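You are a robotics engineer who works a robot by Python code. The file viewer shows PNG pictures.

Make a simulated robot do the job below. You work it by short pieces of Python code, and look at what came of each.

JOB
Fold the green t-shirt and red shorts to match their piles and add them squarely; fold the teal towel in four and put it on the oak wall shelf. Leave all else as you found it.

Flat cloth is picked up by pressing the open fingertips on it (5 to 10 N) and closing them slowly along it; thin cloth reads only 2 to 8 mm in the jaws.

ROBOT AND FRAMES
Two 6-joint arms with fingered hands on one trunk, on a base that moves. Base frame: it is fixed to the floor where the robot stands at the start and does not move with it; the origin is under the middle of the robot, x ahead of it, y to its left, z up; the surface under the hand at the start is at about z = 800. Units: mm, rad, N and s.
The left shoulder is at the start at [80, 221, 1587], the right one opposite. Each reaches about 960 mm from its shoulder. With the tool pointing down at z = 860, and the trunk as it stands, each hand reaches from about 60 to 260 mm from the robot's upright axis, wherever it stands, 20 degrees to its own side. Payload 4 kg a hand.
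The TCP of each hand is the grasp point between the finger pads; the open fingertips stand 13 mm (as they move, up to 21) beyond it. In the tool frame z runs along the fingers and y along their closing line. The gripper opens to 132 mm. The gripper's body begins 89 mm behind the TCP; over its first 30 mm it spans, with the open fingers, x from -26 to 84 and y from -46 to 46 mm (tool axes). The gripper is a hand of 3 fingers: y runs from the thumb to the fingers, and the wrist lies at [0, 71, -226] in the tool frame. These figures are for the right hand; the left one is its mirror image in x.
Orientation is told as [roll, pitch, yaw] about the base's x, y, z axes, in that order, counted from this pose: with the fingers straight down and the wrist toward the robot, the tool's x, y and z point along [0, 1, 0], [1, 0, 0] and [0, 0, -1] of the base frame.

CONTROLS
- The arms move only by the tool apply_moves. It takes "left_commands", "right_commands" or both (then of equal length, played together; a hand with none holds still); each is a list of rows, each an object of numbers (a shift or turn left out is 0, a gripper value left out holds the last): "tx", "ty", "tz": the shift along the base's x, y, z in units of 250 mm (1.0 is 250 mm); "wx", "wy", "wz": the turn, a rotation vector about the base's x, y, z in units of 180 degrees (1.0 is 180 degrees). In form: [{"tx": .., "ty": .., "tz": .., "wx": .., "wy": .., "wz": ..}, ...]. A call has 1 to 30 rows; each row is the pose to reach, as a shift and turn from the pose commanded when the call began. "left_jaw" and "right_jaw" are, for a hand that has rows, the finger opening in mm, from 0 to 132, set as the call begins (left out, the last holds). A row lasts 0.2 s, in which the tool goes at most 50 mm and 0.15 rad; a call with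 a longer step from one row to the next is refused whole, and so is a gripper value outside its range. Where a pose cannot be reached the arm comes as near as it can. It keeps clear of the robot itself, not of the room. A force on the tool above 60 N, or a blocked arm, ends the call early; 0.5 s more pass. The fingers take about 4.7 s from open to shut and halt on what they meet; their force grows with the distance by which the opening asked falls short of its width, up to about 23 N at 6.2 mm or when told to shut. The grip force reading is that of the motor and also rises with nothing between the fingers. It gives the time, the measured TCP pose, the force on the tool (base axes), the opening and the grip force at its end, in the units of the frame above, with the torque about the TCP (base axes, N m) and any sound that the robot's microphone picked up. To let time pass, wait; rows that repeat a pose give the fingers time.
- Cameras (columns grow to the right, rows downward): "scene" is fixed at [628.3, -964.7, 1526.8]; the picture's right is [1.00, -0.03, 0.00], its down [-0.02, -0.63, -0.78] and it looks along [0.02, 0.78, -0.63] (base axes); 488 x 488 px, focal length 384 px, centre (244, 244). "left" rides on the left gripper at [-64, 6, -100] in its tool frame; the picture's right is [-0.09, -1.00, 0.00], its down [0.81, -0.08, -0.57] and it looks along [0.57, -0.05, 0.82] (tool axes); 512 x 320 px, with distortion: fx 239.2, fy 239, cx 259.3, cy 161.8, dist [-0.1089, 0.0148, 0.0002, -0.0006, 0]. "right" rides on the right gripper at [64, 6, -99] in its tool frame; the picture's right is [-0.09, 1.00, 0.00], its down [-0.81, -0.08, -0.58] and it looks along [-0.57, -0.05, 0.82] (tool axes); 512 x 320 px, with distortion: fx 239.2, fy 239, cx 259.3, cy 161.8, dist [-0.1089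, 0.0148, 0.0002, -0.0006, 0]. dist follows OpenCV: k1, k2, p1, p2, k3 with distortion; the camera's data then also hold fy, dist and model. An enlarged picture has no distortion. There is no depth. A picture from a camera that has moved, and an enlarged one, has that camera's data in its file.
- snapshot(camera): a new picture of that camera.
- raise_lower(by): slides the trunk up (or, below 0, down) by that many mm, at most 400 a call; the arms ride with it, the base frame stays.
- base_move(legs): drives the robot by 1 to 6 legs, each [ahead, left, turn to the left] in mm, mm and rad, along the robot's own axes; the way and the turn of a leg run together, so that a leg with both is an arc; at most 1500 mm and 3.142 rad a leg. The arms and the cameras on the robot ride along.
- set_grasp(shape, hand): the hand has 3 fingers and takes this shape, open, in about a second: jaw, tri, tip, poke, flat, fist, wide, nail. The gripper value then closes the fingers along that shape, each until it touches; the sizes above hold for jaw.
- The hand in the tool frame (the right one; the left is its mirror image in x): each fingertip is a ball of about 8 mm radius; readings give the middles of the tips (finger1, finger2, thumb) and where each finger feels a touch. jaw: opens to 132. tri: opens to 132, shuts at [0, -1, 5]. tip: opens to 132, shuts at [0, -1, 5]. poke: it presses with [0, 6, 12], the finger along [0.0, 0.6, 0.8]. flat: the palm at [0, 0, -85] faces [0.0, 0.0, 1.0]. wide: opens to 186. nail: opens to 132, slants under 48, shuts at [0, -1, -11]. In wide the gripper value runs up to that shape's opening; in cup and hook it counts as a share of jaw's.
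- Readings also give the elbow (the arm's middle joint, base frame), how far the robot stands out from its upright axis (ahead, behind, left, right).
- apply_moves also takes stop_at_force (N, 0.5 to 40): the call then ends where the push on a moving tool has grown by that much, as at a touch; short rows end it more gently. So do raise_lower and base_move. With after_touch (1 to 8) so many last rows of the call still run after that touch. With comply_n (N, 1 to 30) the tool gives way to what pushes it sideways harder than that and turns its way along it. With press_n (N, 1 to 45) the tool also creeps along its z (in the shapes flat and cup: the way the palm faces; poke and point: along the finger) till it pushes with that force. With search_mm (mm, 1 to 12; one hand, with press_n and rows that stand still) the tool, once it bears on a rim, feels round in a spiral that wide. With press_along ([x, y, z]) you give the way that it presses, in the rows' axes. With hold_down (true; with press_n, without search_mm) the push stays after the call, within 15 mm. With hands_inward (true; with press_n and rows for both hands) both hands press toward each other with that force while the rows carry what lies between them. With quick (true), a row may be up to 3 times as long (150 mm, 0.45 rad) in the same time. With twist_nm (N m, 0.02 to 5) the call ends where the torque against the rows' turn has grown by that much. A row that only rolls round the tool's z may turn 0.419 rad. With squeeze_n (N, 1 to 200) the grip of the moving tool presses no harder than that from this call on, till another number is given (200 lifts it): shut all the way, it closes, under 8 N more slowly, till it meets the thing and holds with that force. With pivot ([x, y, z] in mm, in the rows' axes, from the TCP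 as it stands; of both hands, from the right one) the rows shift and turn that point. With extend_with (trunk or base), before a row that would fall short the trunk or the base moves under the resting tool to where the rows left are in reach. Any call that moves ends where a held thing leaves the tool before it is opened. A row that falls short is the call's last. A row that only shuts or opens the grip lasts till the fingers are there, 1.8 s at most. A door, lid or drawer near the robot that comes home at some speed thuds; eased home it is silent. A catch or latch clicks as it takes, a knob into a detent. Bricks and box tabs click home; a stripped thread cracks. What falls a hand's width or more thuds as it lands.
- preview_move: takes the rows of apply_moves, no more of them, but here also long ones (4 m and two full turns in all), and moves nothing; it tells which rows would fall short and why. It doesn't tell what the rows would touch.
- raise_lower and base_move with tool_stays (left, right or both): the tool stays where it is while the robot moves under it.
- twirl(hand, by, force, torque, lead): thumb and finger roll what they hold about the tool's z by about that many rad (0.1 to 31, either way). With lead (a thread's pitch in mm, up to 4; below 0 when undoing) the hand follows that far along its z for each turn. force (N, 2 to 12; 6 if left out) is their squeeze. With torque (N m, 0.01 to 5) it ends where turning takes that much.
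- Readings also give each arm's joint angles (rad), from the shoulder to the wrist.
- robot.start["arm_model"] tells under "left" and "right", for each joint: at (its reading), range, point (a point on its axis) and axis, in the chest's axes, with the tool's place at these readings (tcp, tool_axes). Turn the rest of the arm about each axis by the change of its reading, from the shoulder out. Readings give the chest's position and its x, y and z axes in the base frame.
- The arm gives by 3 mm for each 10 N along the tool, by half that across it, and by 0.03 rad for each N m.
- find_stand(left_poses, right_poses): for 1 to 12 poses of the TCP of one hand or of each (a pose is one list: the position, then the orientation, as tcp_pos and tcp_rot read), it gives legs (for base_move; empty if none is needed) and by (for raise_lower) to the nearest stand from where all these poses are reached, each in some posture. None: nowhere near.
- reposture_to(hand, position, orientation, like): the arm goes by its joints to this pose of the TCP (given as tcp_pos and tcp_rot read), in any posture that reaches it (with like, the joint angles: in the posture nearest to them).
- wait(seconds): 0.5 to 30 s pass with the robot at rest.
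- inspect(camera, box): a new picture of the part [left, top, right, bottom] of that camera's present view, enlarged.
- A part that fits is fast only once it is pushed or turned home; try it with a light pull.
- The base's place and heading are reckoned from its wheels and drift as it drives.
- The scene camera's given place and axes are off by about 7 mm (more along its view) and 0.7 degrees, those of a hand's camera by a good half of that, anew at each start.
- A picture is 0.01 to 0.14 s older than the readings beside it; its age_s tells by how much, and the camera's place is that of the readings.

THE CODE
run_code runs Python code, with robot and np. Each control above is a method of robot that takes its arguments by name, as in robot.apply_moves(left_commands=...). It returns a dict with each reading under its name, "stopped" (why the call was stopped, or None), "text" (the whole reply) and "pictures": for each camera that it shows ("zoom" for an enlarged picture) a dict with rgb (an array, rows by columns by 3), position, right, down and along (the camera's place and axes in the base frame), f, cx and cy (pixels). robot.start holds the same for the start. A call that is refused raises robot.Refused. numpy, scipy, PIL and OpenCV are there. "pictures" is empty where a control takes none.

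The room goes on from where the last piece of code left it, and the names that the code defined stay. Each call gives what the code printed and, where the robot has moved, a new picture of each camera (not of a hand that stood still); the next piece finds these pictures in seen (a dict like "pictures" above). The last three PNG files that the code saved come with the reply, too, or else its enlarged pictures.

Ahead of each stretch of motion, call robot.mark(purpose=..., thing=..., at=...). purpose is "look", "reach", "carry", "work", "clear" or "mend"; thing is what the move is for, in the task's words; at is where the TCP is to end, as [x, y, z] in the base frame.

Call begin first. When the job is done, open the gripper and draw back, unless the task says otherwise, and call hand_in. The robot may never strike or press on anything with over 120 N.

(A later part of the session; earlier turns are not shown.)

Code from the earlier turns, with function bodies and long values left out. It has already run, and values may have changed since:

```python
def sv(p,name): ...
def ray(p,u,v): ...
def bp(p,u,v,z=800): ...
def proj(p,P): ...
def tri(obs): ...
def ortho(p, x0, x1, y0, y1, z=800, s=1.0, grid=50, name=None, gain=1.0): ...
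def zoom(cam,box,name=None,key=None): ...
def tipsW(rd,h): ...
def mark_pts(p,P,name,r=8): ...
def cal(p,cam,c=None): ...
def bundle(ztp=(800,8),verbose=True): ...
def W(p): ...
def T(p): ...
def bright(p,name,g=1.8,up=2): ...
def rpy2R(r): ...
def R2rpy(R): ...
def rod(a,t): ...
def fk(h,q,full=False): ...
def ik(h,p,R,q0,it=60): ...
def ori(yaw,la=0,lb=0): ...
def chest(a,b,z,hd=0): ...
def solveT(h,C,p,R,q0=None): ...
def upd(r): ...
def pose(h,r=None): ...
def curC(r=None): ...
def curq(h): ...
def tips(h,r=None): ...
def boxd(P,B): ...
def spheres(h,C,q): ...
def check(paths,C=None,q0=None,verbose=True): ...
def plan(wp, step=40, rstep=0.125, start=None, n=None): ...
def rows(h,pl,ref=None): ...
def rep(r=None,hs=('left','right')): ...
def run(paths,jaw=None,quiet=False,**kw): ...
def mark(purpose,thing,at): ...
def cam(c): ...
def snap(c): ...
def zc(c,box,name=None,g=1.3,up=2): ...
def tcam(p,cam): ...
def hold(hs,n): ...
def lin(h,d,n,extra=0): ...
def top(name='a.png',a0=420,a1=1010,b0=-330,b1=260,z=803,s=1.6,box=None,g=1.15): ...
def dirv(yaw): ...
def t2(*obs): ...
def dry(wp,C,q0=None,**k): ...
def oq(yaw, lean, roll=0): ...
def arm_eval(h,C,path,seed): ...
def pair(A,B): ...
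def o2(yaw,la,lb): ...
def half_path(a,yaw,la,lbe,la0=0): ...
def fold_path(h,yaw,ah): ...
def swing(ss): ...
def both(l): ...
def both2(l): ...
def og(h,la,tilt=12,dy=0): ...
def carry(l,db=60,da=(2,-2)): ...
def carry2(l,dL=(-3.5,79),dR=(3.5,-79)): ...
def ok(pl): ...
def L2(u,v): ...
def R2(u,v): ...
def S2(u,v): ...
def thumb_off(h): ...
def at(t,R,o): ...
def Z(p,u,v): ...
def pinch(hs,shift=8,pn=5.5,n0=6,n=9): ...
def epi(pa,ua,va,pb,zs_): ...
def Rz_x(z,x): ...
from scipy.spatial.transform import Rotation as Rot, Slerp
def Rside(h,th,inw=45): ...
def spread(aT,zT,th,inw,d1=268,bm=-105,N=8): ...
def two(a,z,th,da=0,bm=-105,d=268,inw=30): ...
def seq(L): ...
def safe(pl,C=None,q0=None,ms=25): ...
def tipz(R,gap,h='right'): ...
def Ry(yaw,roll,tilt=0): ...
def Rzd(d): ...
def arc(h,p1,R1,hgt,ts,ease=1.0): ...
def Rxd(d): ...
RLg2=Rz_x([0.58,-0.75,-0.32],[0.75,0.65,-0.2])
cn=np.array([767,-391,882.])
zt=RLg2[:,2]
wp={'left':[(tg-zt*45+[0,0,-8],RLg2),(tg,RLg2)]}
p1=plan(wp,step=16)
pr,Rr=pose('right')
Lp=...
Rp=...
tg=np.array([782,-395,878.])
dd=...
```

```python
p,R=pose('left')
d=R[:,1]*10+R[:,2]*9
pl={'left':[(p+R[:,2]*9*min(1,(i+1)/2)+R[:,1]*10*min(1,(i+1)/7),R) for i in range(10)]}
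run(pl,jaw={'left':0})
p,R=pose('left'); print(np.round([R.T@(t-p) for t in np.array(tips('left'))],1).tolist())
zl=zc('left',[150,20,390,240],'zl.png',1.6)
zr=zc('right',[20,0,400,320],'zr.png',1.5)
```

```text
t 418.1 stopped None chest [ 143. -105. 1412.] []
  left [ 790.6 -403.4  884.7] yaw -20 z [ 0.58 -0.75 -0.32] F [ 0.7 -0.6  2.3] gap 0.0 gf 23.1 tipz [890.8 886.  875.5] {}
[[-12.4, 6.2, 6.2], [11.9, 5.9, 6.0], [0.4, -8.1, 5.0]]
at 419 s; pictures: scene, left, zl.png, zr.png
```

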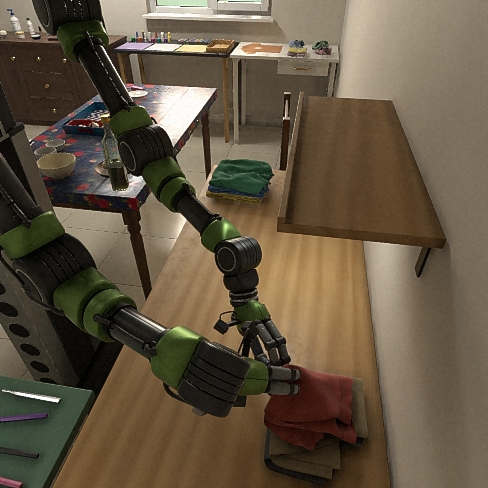

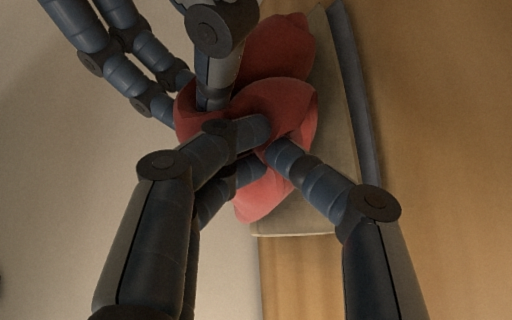

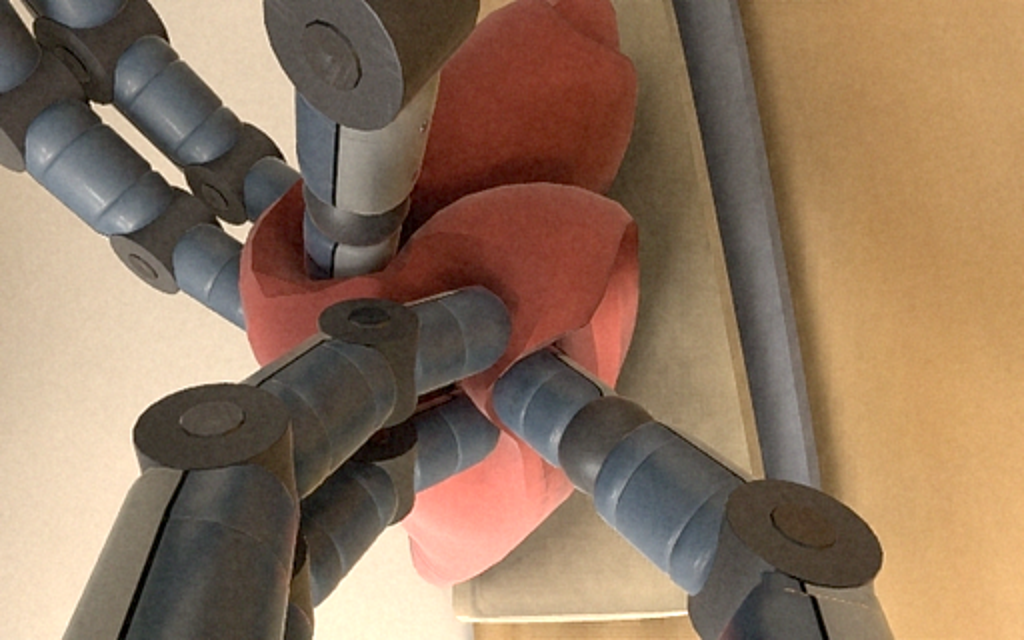

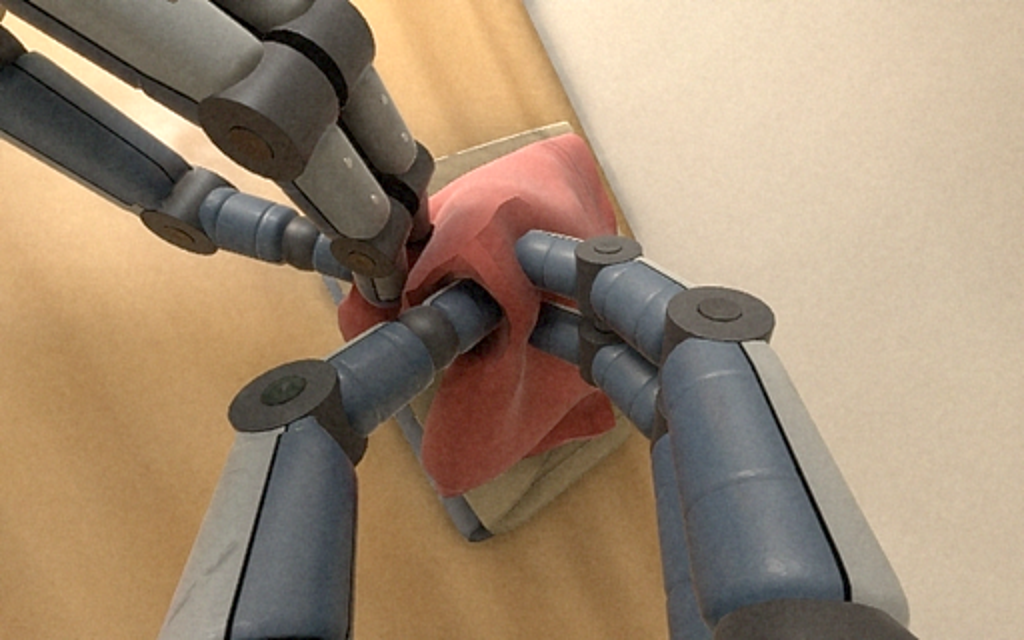

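```python
def near(pl):
    best=(1e9,)
    n=len(next(iter(pl.values())))
    for i in range(n):
        pL_,RL_=pl['left'][i] if 'left' in pl else pose('left'); pR_,RR_=pl['right'][i] if 'right' in pl else pose('right')
        rad={'cam':24,'camtop':18,'f':9,'fk':12,'th':9,'thm':10,'thk':12,'palm':46}
        for k,a in Lq.items():
            for m,b in Rp.items():
                d=np.linalg.norm(pL_+RL_@np.array(a)-pR_-RR_@np.array(b))-rad[k]-rad[m]
                if d<best[0]: best=(round(float(d)),k,m,i)
    return best
Lq={k:[-v[0],v[1],v[2]] for k,v in Rp.items()}
RL3=Rz_x([0.48,-0.8,-0.36],[0.85,0.55,-0.1]); print(np.round(RL3,2))
wp={'left':[(np.array([802,-384,897.]),RLg2),(np.array([822,-368,900.]),RL3)],'right':[(np.array([814,-443,912.]),Rxd(25)@Ry(0,0,-42)),(np.array([816,-444,902.]),Rxd(8)@Ry(0,0,-40))]}
p1=plan(wp,step=8); check(p1); o=ok(p1); nn=near(p1); print(o,nn)
if o and nn[0]>=8:
    run(p1)
    z1=zc('scene',[235,320,403,488],'z1.png',1.2)
    zl=zc('left',[130,0,430,260],'zl.png',1.6)
    zr=zc('right',[20,0,400,320],'zr.png',1.5)
```

```text
[[ 0.83  0.27  0.48]
 [ 0.54 -0.25 -0.8 ]
 [-0.1   0.93 -0.36]]
left bad [] shelf 64.0 @ 7 table 74.0 elbow 0.57 0.71 j5 0.36 j6 0.85 0.93 j7 0.56
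right bad [] shelf 59.0 @ 7 table 136.0 elbow 1.22 1.38 j5 0.57 j6 1.82 1.88 j7 0.32
  between arms 28 @ 0
True (11, 'f', 'th', 0)
t 424.8 stopped None chest [ 143. -105. 1412.] []
  left [ 821.1 -367.7  899.9] yaw -42 z [ 0.48 -0.8  -0.36] F [ 0.9 -1.1  2. ] gap 0.0 gf 23.0 tipz [904.7 902.  890.5] {}
  right [ 815.8 -443.7  902.6] yaw -7 z [ 0.64  0.11 -0.76] F [ 1.4  0.1 -0.1] gap 6.2 gf 23.3 tipz [904.2 900.7 892. ] {}
at 425 s; pictures: scene, right, left, z1.png, zl.png, zr.png
```

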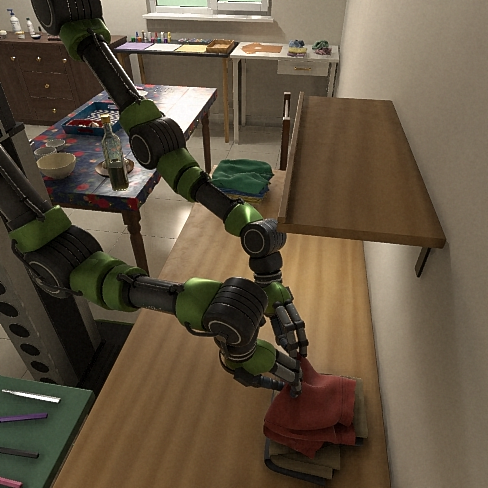

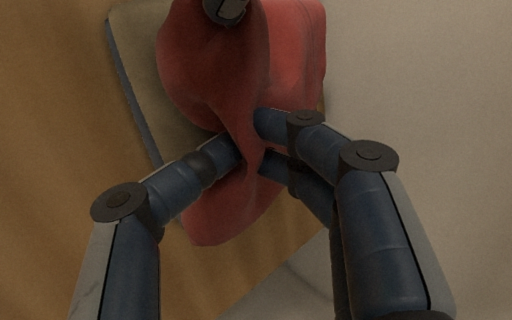

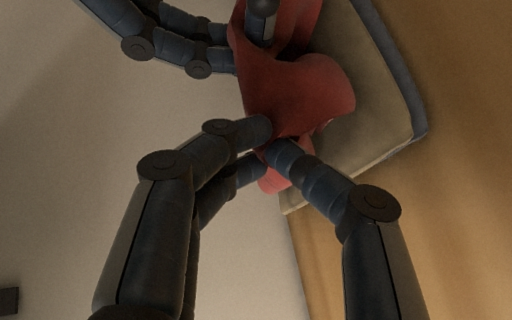

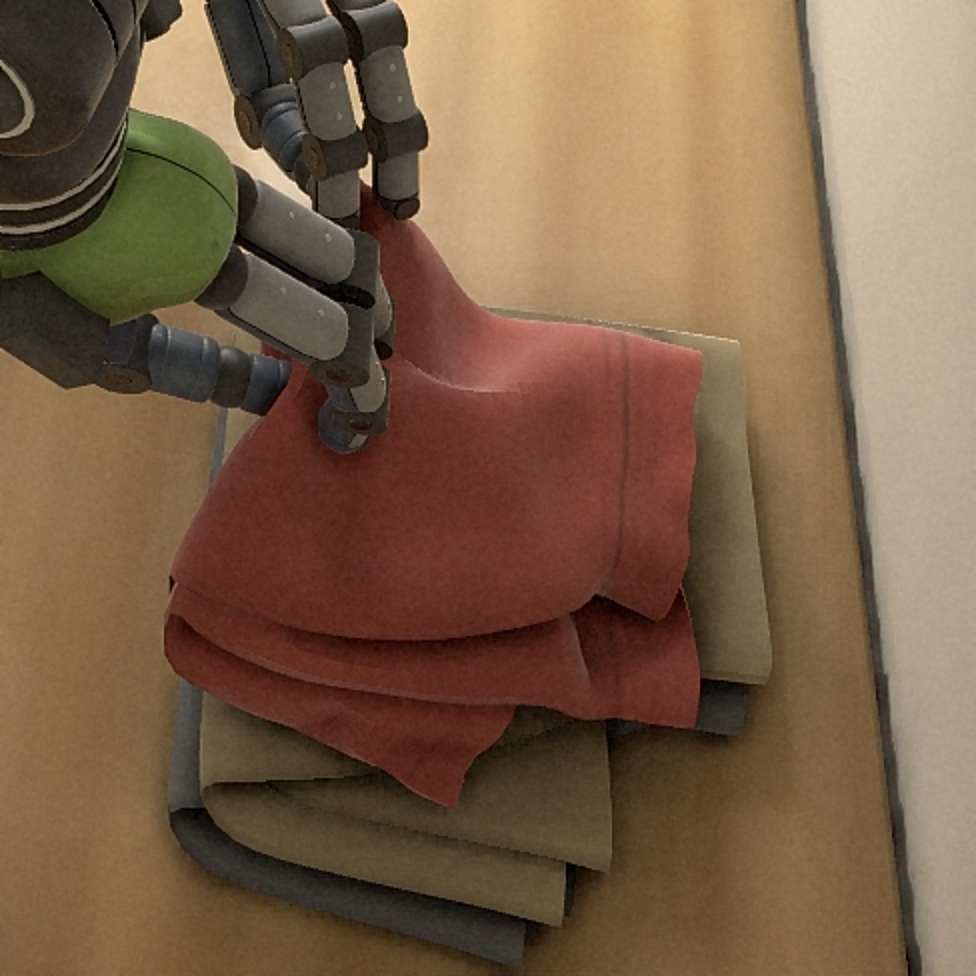

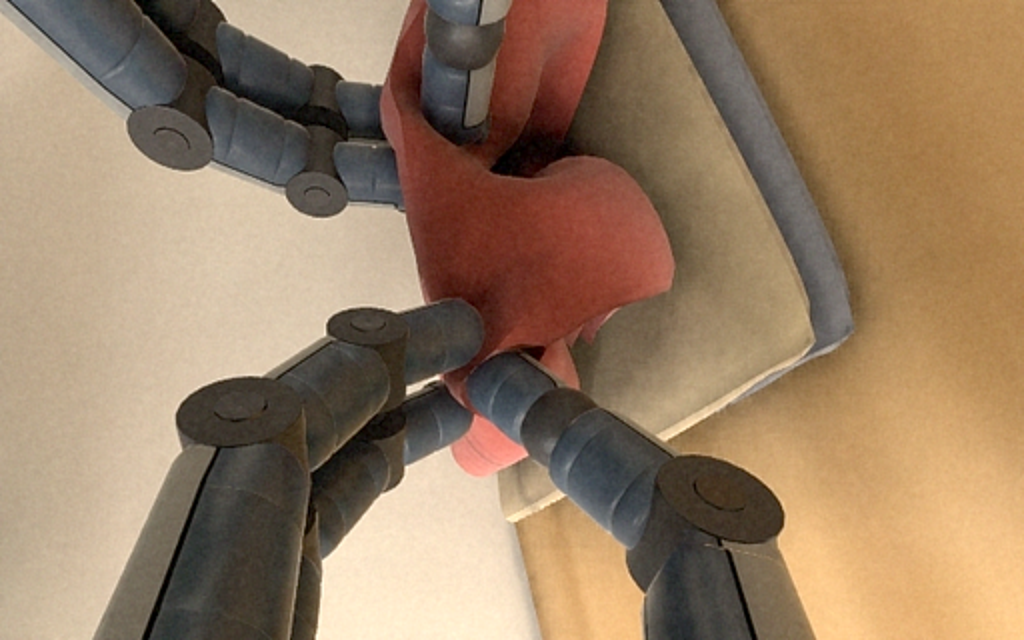

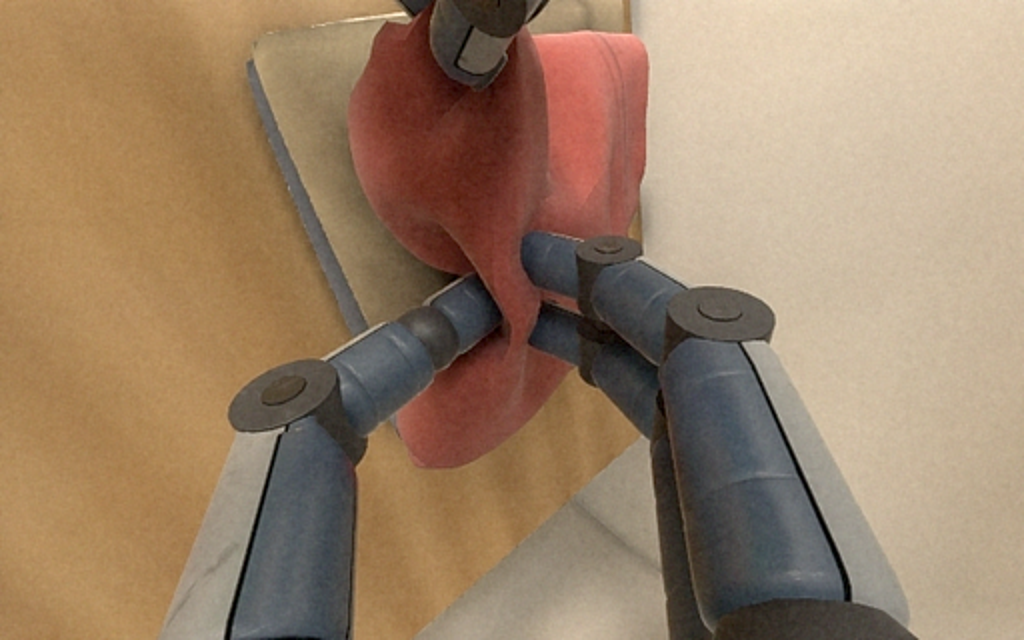

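```python
C=chest(143,-105,1372,0)
wpF={'left':[(np.array([838,-370,922.]),RL3),(np.array([862,-372,928.]),RL3)],'right':[(np.array([833,-446,925.]),Rxd(8)@Ry(0,0,-48)),(np.array([858,-448,930.]),Rxd(8)@Ry(0,0,-52))]}
wpD={'left':[(np.array([845,-370,900.]),RL3),(np.array([826,-366,876.]),RL3)],'right':[(np.array([840,-446,902.]),Rxd(8)@Ry(0,0,-46)),(np.array([818,-443,877.]),Rxd(8)@Ry(0,0,-40))]}
wp={h:wpF[h]+wpD[h] for h in wpF}
p1=plan(wp,step=10); check(p1,C); print(near(p1))
```

```text
left bad [] shelf 32.0 @ 5 table 66.0 elbow 0.59 0.83 j5 0.34 j6 1.0 1.12 j7 0.55
right bad [] shelf 57.0 @ 6 table 112.0 elbow 1.39 1.52 j5 0.19 j6 1.74 1.91 j7 0.25
  between arms 22 @ 5
(14, 'cam', 'camtop', 5)
at 425 s; pictures: none, as the robot has not moved
```

```python
wpF={'left':[(np.array([838,-370,922.]),RL3),(np.array([860,-372,926.]),RL3)],'right':[(np.array([833,-446,925.]),Rxd(14)@Ry(0,0,-48)),(np.array([856,-448,928.]),Rxd(16)@Ry(0,0,-52))]}
wpD={'left':[(np.array([845,-370,900.]),RL3),(np.array([828,-366,878.]),RL3)],'right':[(np.array([840,-446,902.]),Rxd(13)@Ry(0,0,-46)),(np.array([820,-443,879.]),Rxd(9)@Ry(0,0,-40))]}
wp={h:wpF[h]+wpD[h] for h in wpF}
mark('carry','red shorts',[808,-443,850])
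r=robot.raise_lower(by=-40,tool_stays='both'); upd(r); rep()
p1=plan(wp,step=10); check(p1); nn=near(p1); o=ok(p1); print(nn,o)
if o and nn[0]>=15:
    run(p1)
    z1=zc('scene',[235,320,403,488],'z1.png',1.2)
    zl=zc('left',[130,0,430,260],'zl.png',1.6)
    zr=zc('right',[20,0,400,320],'zr.png',1.5)
```

```text
t 426.3 stopped None chest [ 143. -105. 1372.] []
  left [ 821.2 -367.5  900.2] yaw -42 z [ 0.48 -0.8  -0.36] F [ 0.9 -1.7  2.2] gap 0.0 gf 23.2 tipz [905.  902.3 890.8] {}
  right [ 815.3 -443.7  902.5] yaw -7 z [ 0.64  0.11 -0.76] F [ 1.8 -0.3 -0.1] gap 6.2 gf 23.5 tipz [904.1 900.6 891.9] {}
left bad [] shelf 34.0 @ 5 table 68.0 elbow 0.57 0.81 j5 0.35 j6 0.99 1.12 j7 0.55
right bad [] shelf 62.0 @ 0 table 114.0 elbow 1.39 1.5 j5 0.33 j6 1.75 1.92 j7 0.25
  between arms 35 @ 5
(29, 'cam', 'camtop', 5) True
t 429.5 stopped None chest [ 143. -105. 1372.] []
  left [ 828.1 -366.1  877.5] yaw -42 z [ 0.48 -0.8  -0.36] F [ 0.  -1.3  2. ] gap 0.0 gf 23.1 tipz [882.3 879.6 868.1] {}
  right [ 820.3 -442.9  879.2] yaw -8 z [ 0.65  0.12 -0.75] F [1.7 0.2 0.8] gap 6.2 gf 23.6 tipz [881.  877.1 868.6] {}
at 429 s; pictures: scene, right, left, z1.png, zl.png, zr.png
```

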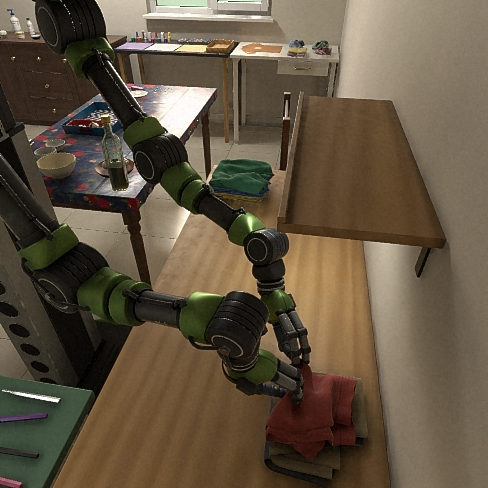

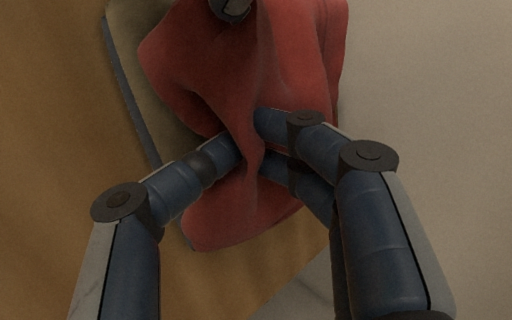

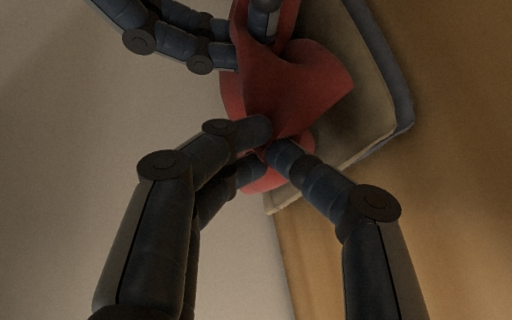

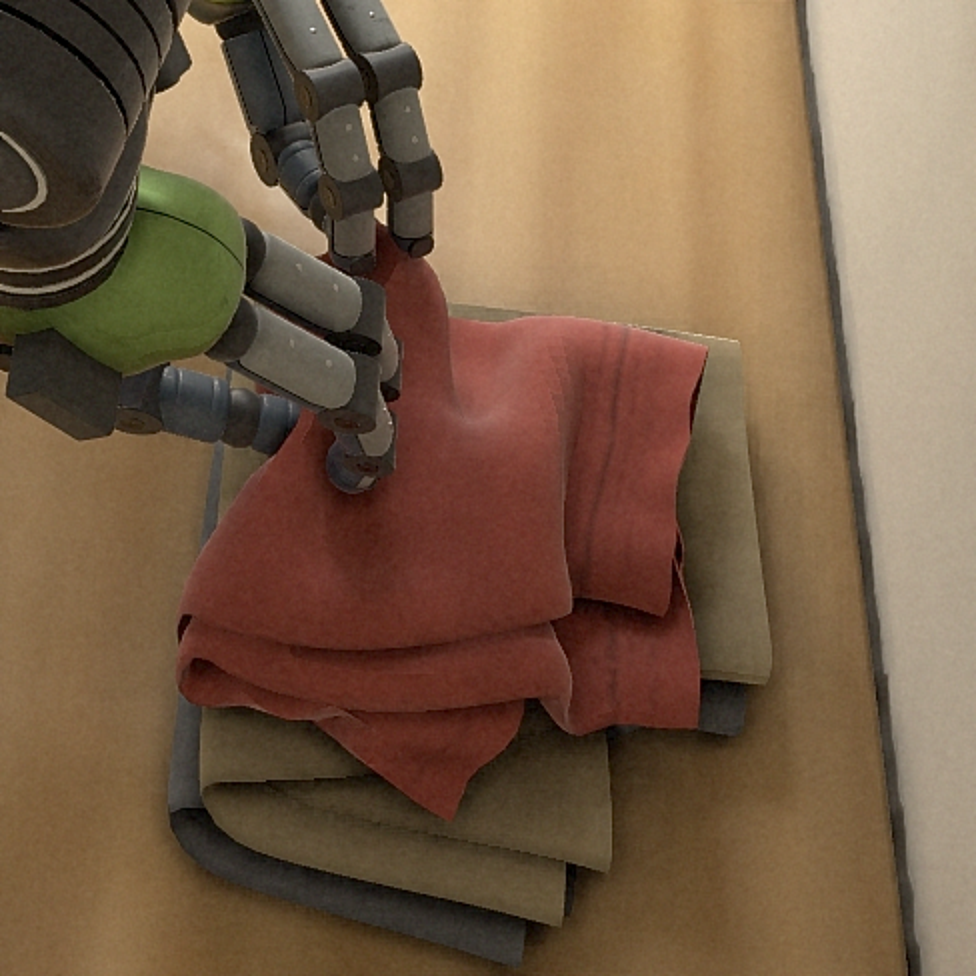

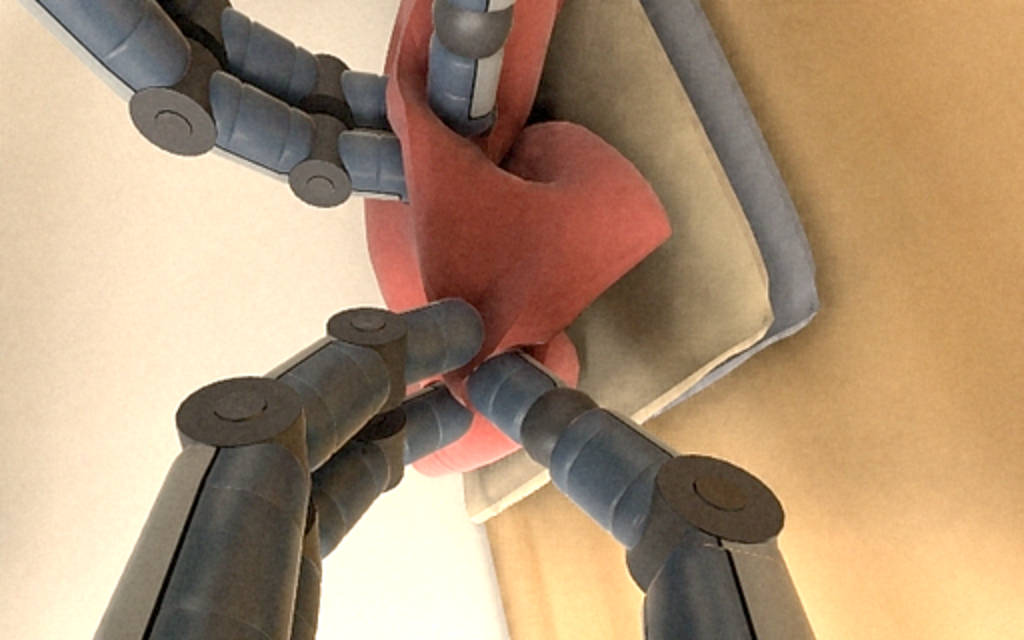

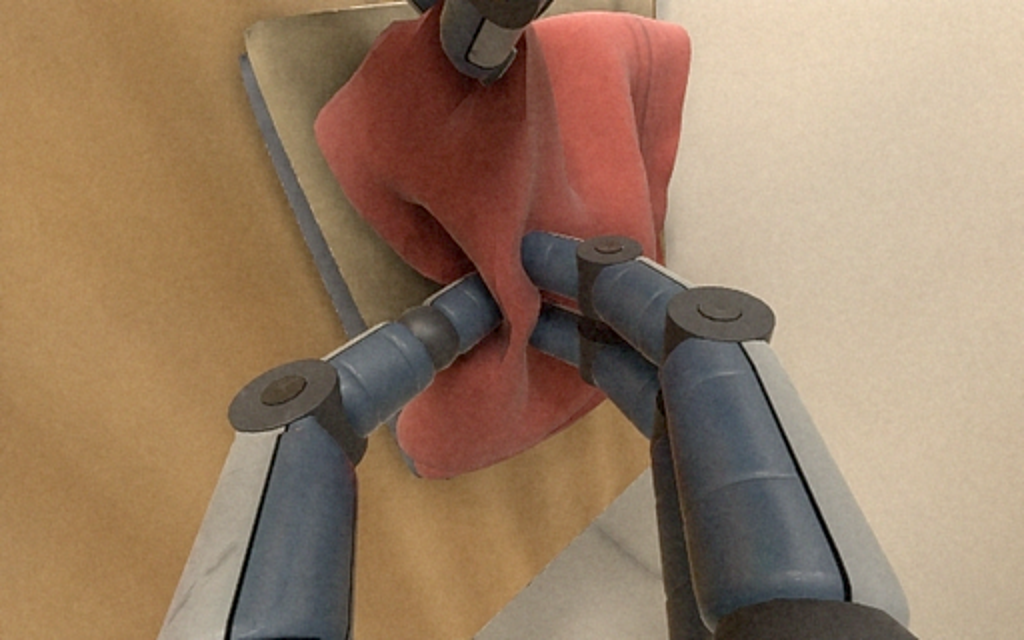

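```python
print('-b corner outer',tri([Z(z1,182,618),Z(zr,420,475)]), '+b corner',tri([Z(zl,670,232),Z(zr,316,125)]))
RR3=Rz_x([0.70,0.42,-0.58],[-0.5,0.86,0]); print(np.round(RR3,2))
wp={'right':[(np.array([808,-465,878.]),Slerp([0,1],Rot.from_matrix([pose('right')[1],RR3]))(0.5).as_matrix()),(np.array([800,-487,874.]),RR3)]}
p1=plan(wp,step=7); check(p1); print(near(p1),ok(p1))
```

```text
-b corner outer (array([ 777.7, -497. ,  852.8]), [0.5, 0.5]) +b corner (array([ 791.4, -384.8,  842.7]), [0.4, 0.4])
[[-0.51  0.5   0.7 ]
 [ 0.86  0.29  0.42]
 [ 0.01  0.82 -0.58]]
right bad [] shelf 80.0 @ 0 table 89.0 elbow 1.38 1.43 j5 0.22 j6 1.62 1.85 j7 0.99
  between arms 38 @ 0
(31, 'cam', 'camtop', 0) True
at 429 s; pictures: scene
```

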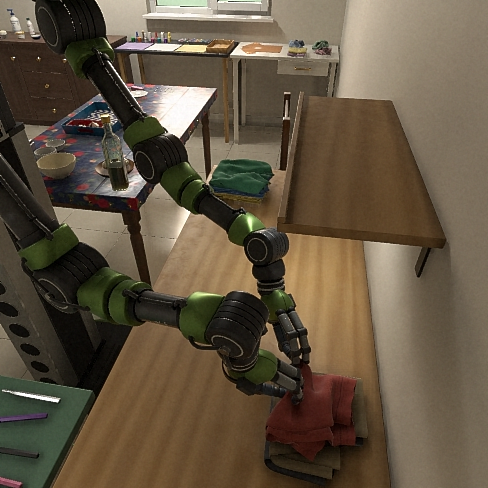

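```python
mark('mend','red shorts fold corner',[808,-486,872])
p,R=pose('right')
run({'right':[(p+np.array([1.5,0,0.6])*min(i+1,3),R) for i in range(4)]},jaw={'right':22},quiet=True)
wp={'right':[(np.array([816,-466,877.]),Slerp([0,1],Rot.from_matrix([pose('right')[1],RR3]))(0.5).as_matrix()),(np.array([808,-487,872.]),RR3)]}
p1=plan(wp,step=7)
run(p1)
z1=zc('scene',[235,320,403,488],'z1.png',1.2)
zl=zc('left',[130,0,430,260],'zl.png',1.6)
zr=zc('right',[60,0,400,300],'zr.png',1.5)
```

```text
t 433.0 stopped None chest [ 143. -105. 1372.] []
  right [ 807.5 -487.1  871.8] yaw 30 z [ 0.7   0.42 -0.58] F [ 1.8 -0.4  0.3] gap 22.8 gf 0.0 tipz [884.4 883.7 852.1] {}
at 433 s; pictures: scene, right, z1.png, zl.png, zr.png
```

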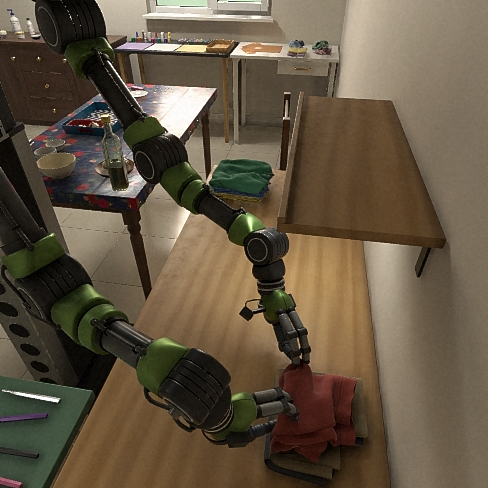

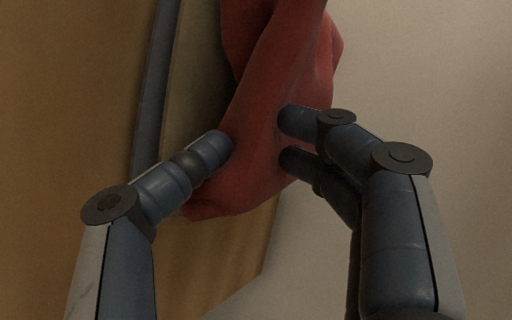

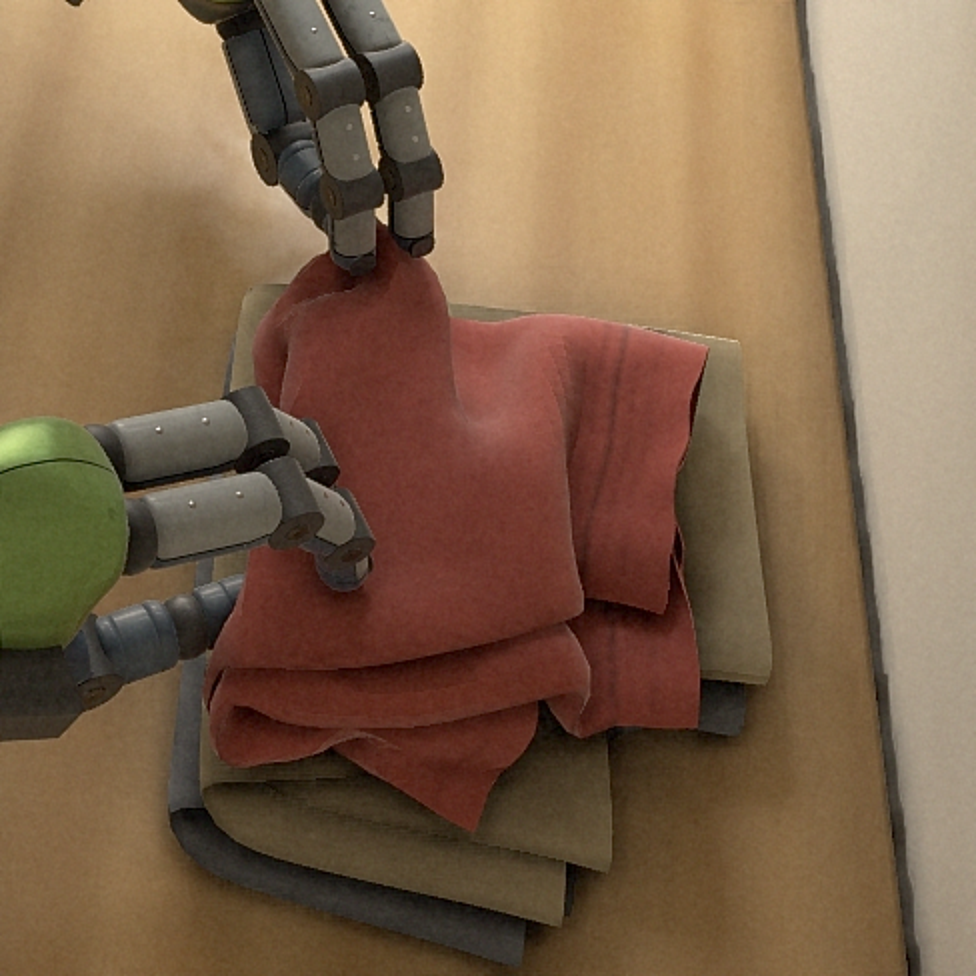

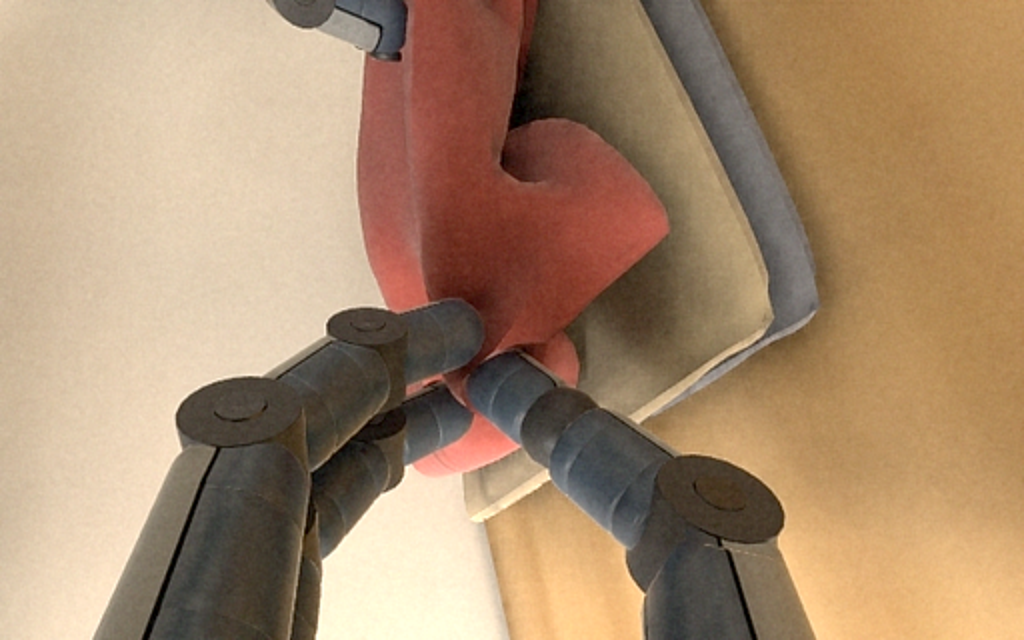

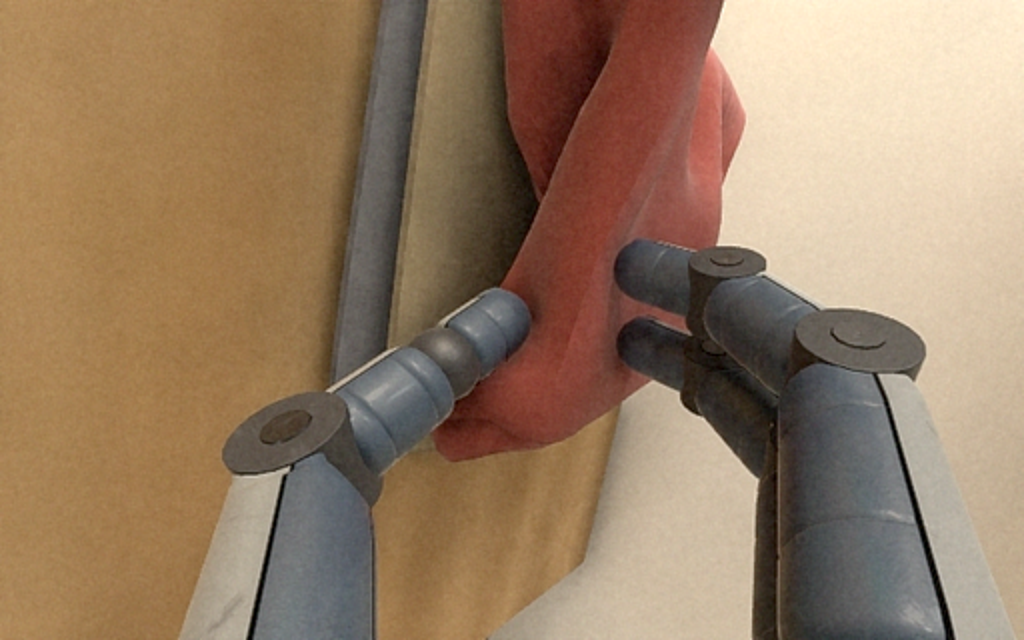

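```python
wp={'right':[(np.array([804,-498,861.]),RR3),(np.array([818,-495,860.]),RR3)]}
p1=plan(wp,step=7); check(p1)
run(p1,quiet=True)
zr0=zc('right',[130,40,380,260],'zr0.png',1.6)
p,R=pose('right')
run({'right':[(p,R)]*7},jaw={'right':0})
p,R=pose('right'); print(np.round([R.T@(t-p) for t in np.array(tips('right'))],1).tolist())
z1=zc('scene',[235,320,403,488],'z1.png',1.2)
zr=zc('right',[130,40,380,260],'zr.png',1.6)
```

```text
right bad [] shelf 176.0 @ 0 table 75.0 elbow 1.25 1.34 j5 0.22 j6 1.55 1.6 j7 1.01
  between arms 105 @ 0
t 438.6 stopped None chest [ 143. -105. 1372.] []
  right [ 818.1 -494.9  860.1] yaw 30 z [ 0.7   0.43 -0.58] F [ 1.2 -0.2  0.6] gap 0.0 gf 23.1 tipz [862.4 862.2 847.9] {}
[[12.1, 6.9, 5.9], [-12.2, 7.9, 7.4], [-0.3, -11.5, 4.9]]
at 439 s; pictures: scene, right, zr0.png, z1.png, zr.png
```

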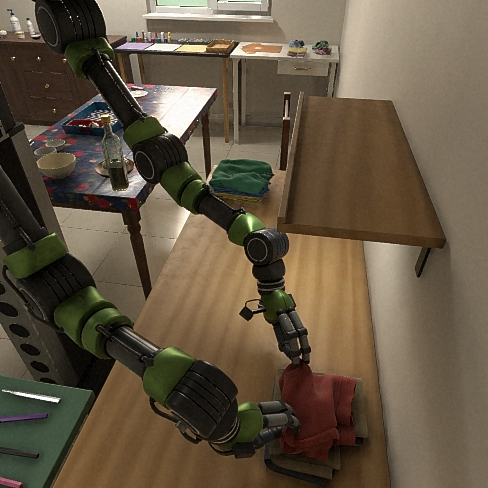

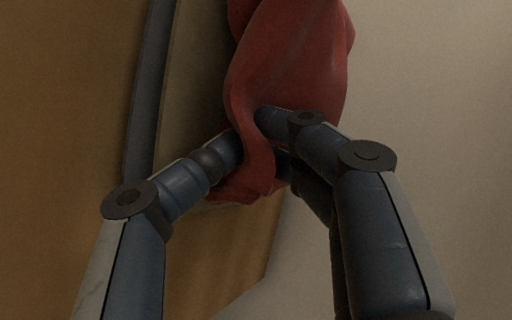

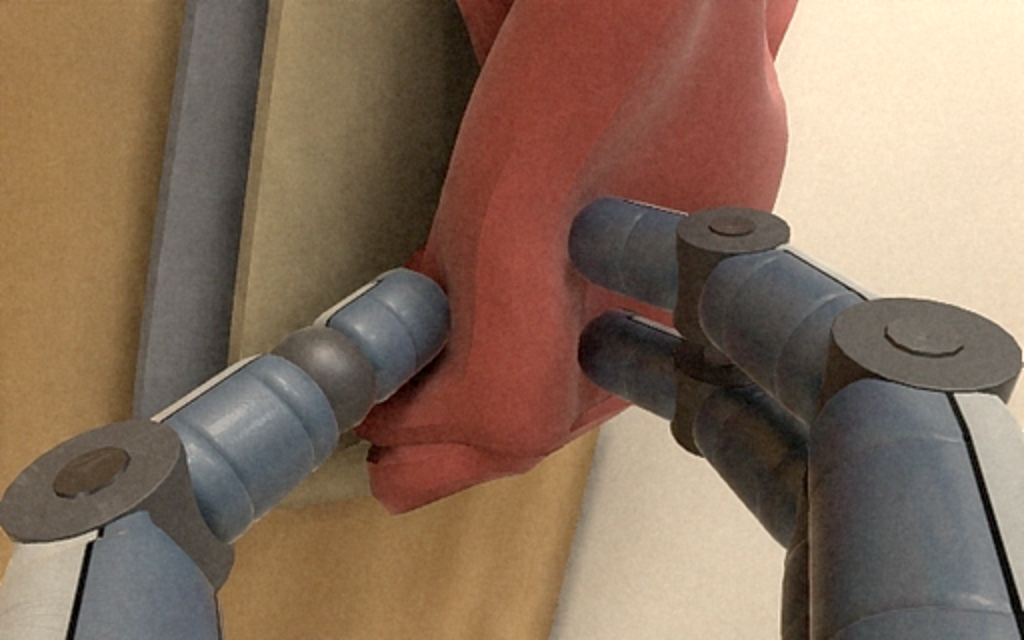

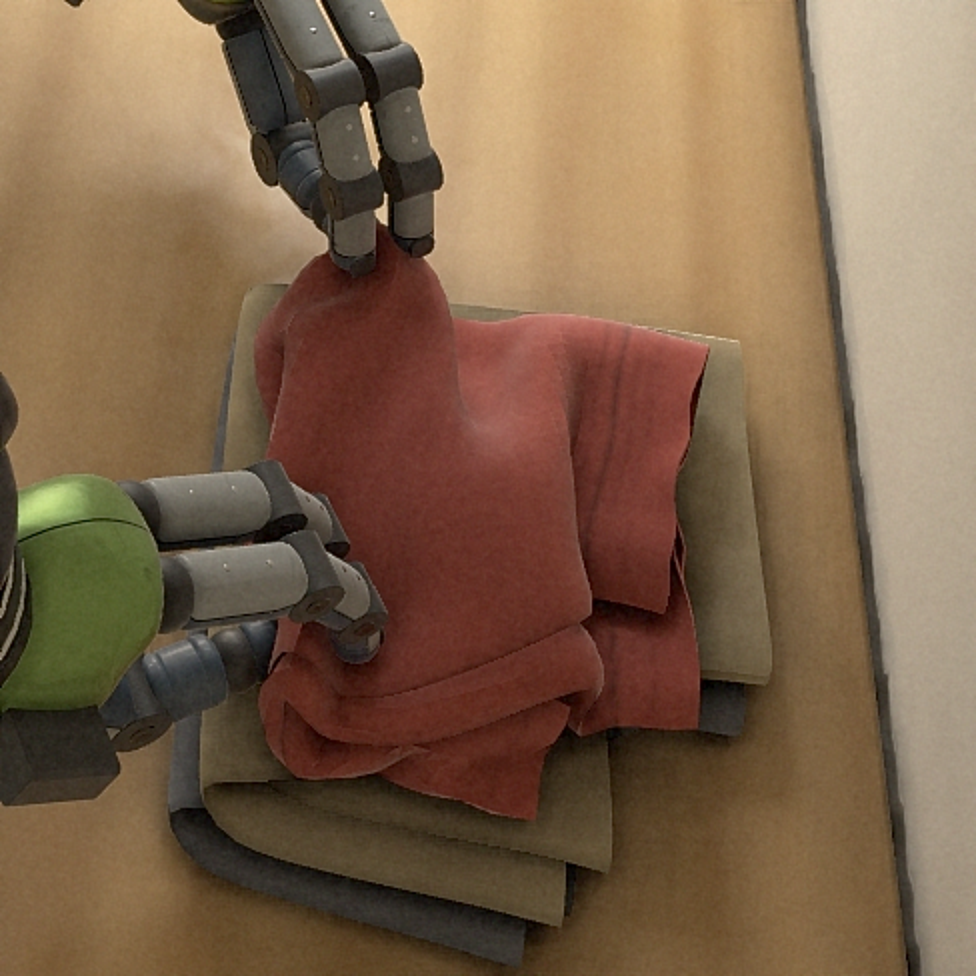

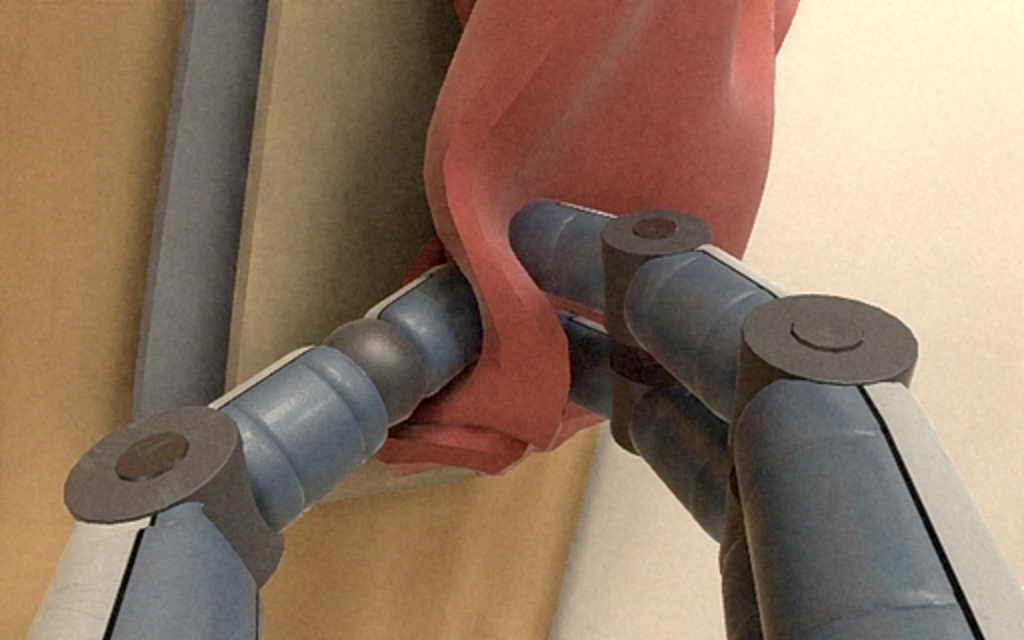

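```python
mark('mend','red shorts fold corner',[803,-392,858])
p,R=pose('left')
run({'left':[(p+np.array([0,-1.2,0.])*min(i+1,3),R) for i in range(4)]},jaw={'left':18},quiet=True)
wp={'left':[(np.array([816,-381,868.]),RL3),(np.array([803,-392,859.]),RL3)]}
p1=plan(wp,step=7); check(p1); print(near(p1))
run(p1)
z1=zc('scene',[235,320,403,488],'z1.png',1.2)
zl=zc('left',[160,20,400,240],'zl.png',1.7)
```

```text
left bad [] shelf 87.0 @ 0 table 49.0 elbow 0.59 0.61 j5 0.34 j6 0.92 0.97 j7 0.54
  between arms 79 @ 6
(60, 'f', 'f', 6)
t 441.6 stopped None chest [ 142. -105. 1372.] []
  left [ 803.2 -391.3  860.2] yaw -43 z [ 0.48 -0.8  -0.36] F [1.3 0.2 5. ] gap 17.6 gf 0.1 tipz [875.7 872.1 843.3] {'left_touch': [None, None, [4.0, -38.3, -11.7]]}
at 442 s; pictures: scene, left, z1.png, zl.png
```

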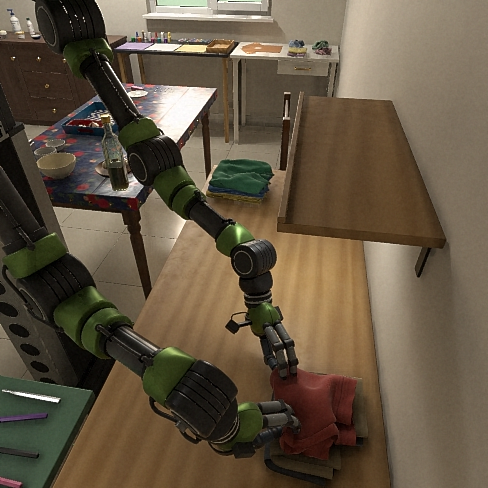

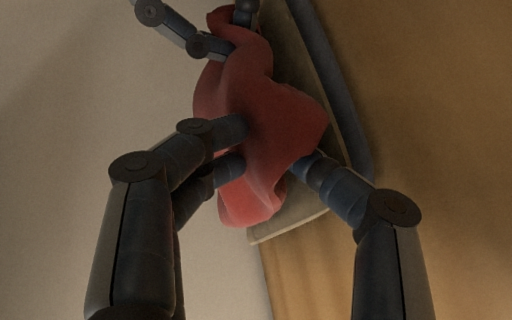

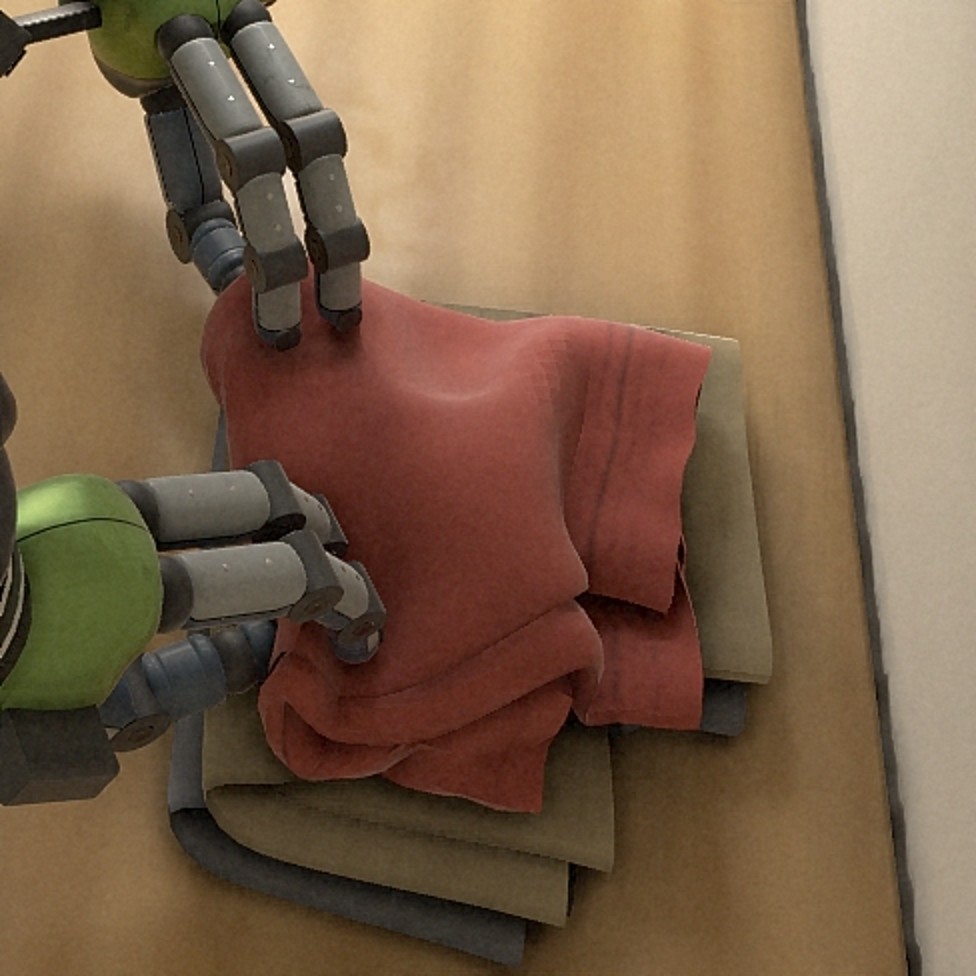

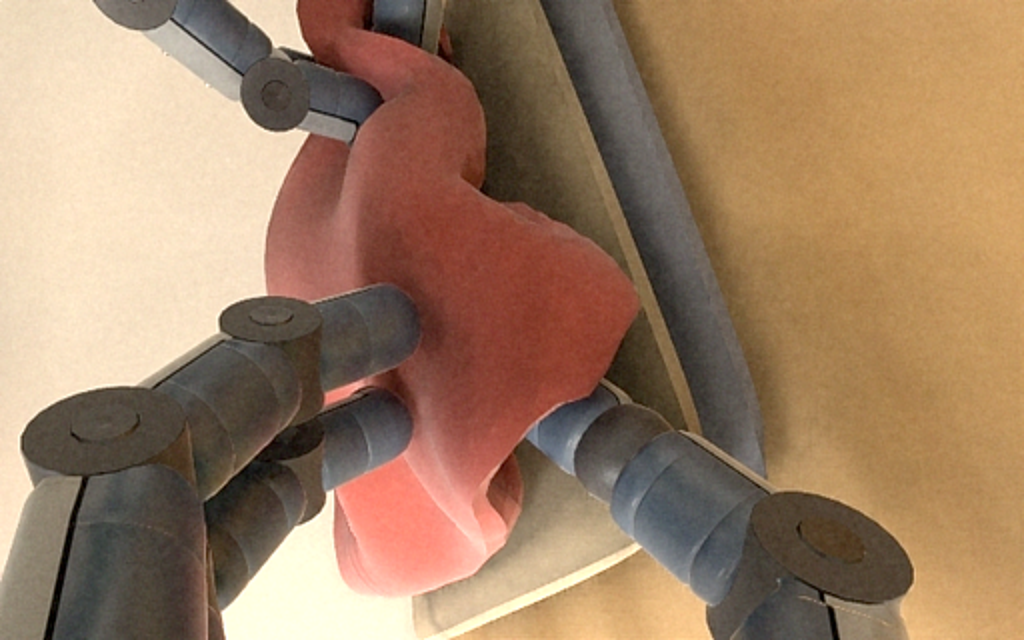

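```python
wp={'left':[(np.array([795,-389,865.]),RL3),(np.array([780,-390,864.]),RL3)]}
p1=plan(wp,step=7)
run(p1,quiet=True)
zl0=zc('left',[160,20,400,240],'zl0.png',1.7)
p,R=pose('left')
run({'left':[(p,R)]*6},jaw={'left':0})
p,R=pose('left'); print(np.round([R.T@(t-p) for t in np.array(tips('left'))],1).tolist())
z1=zc('scene',[235,320,403,488],'z1.png',1.2)
zl=zc('left',[160,20,400,240],'zl.png',1.7)
```

```text
t 445.9 stopped None chest [ 143. -105. 1372.] []
  left [ 779.5 -390.6  863.1] yaw -44 z [ 0.48 -0.8  -0.36] F [ 1.6 -1.1  1.6] gap 0.0 gf 23.5 tipz [867.7 866.8 855. ] {}
[[-12.2, 6.3, 6.5], [11.8, 7.4, 5.7], [-0.3, -6.8, 4.9]]
at 447 s; pictures: scene, left, zl0.png, z1.png, zl.png
```

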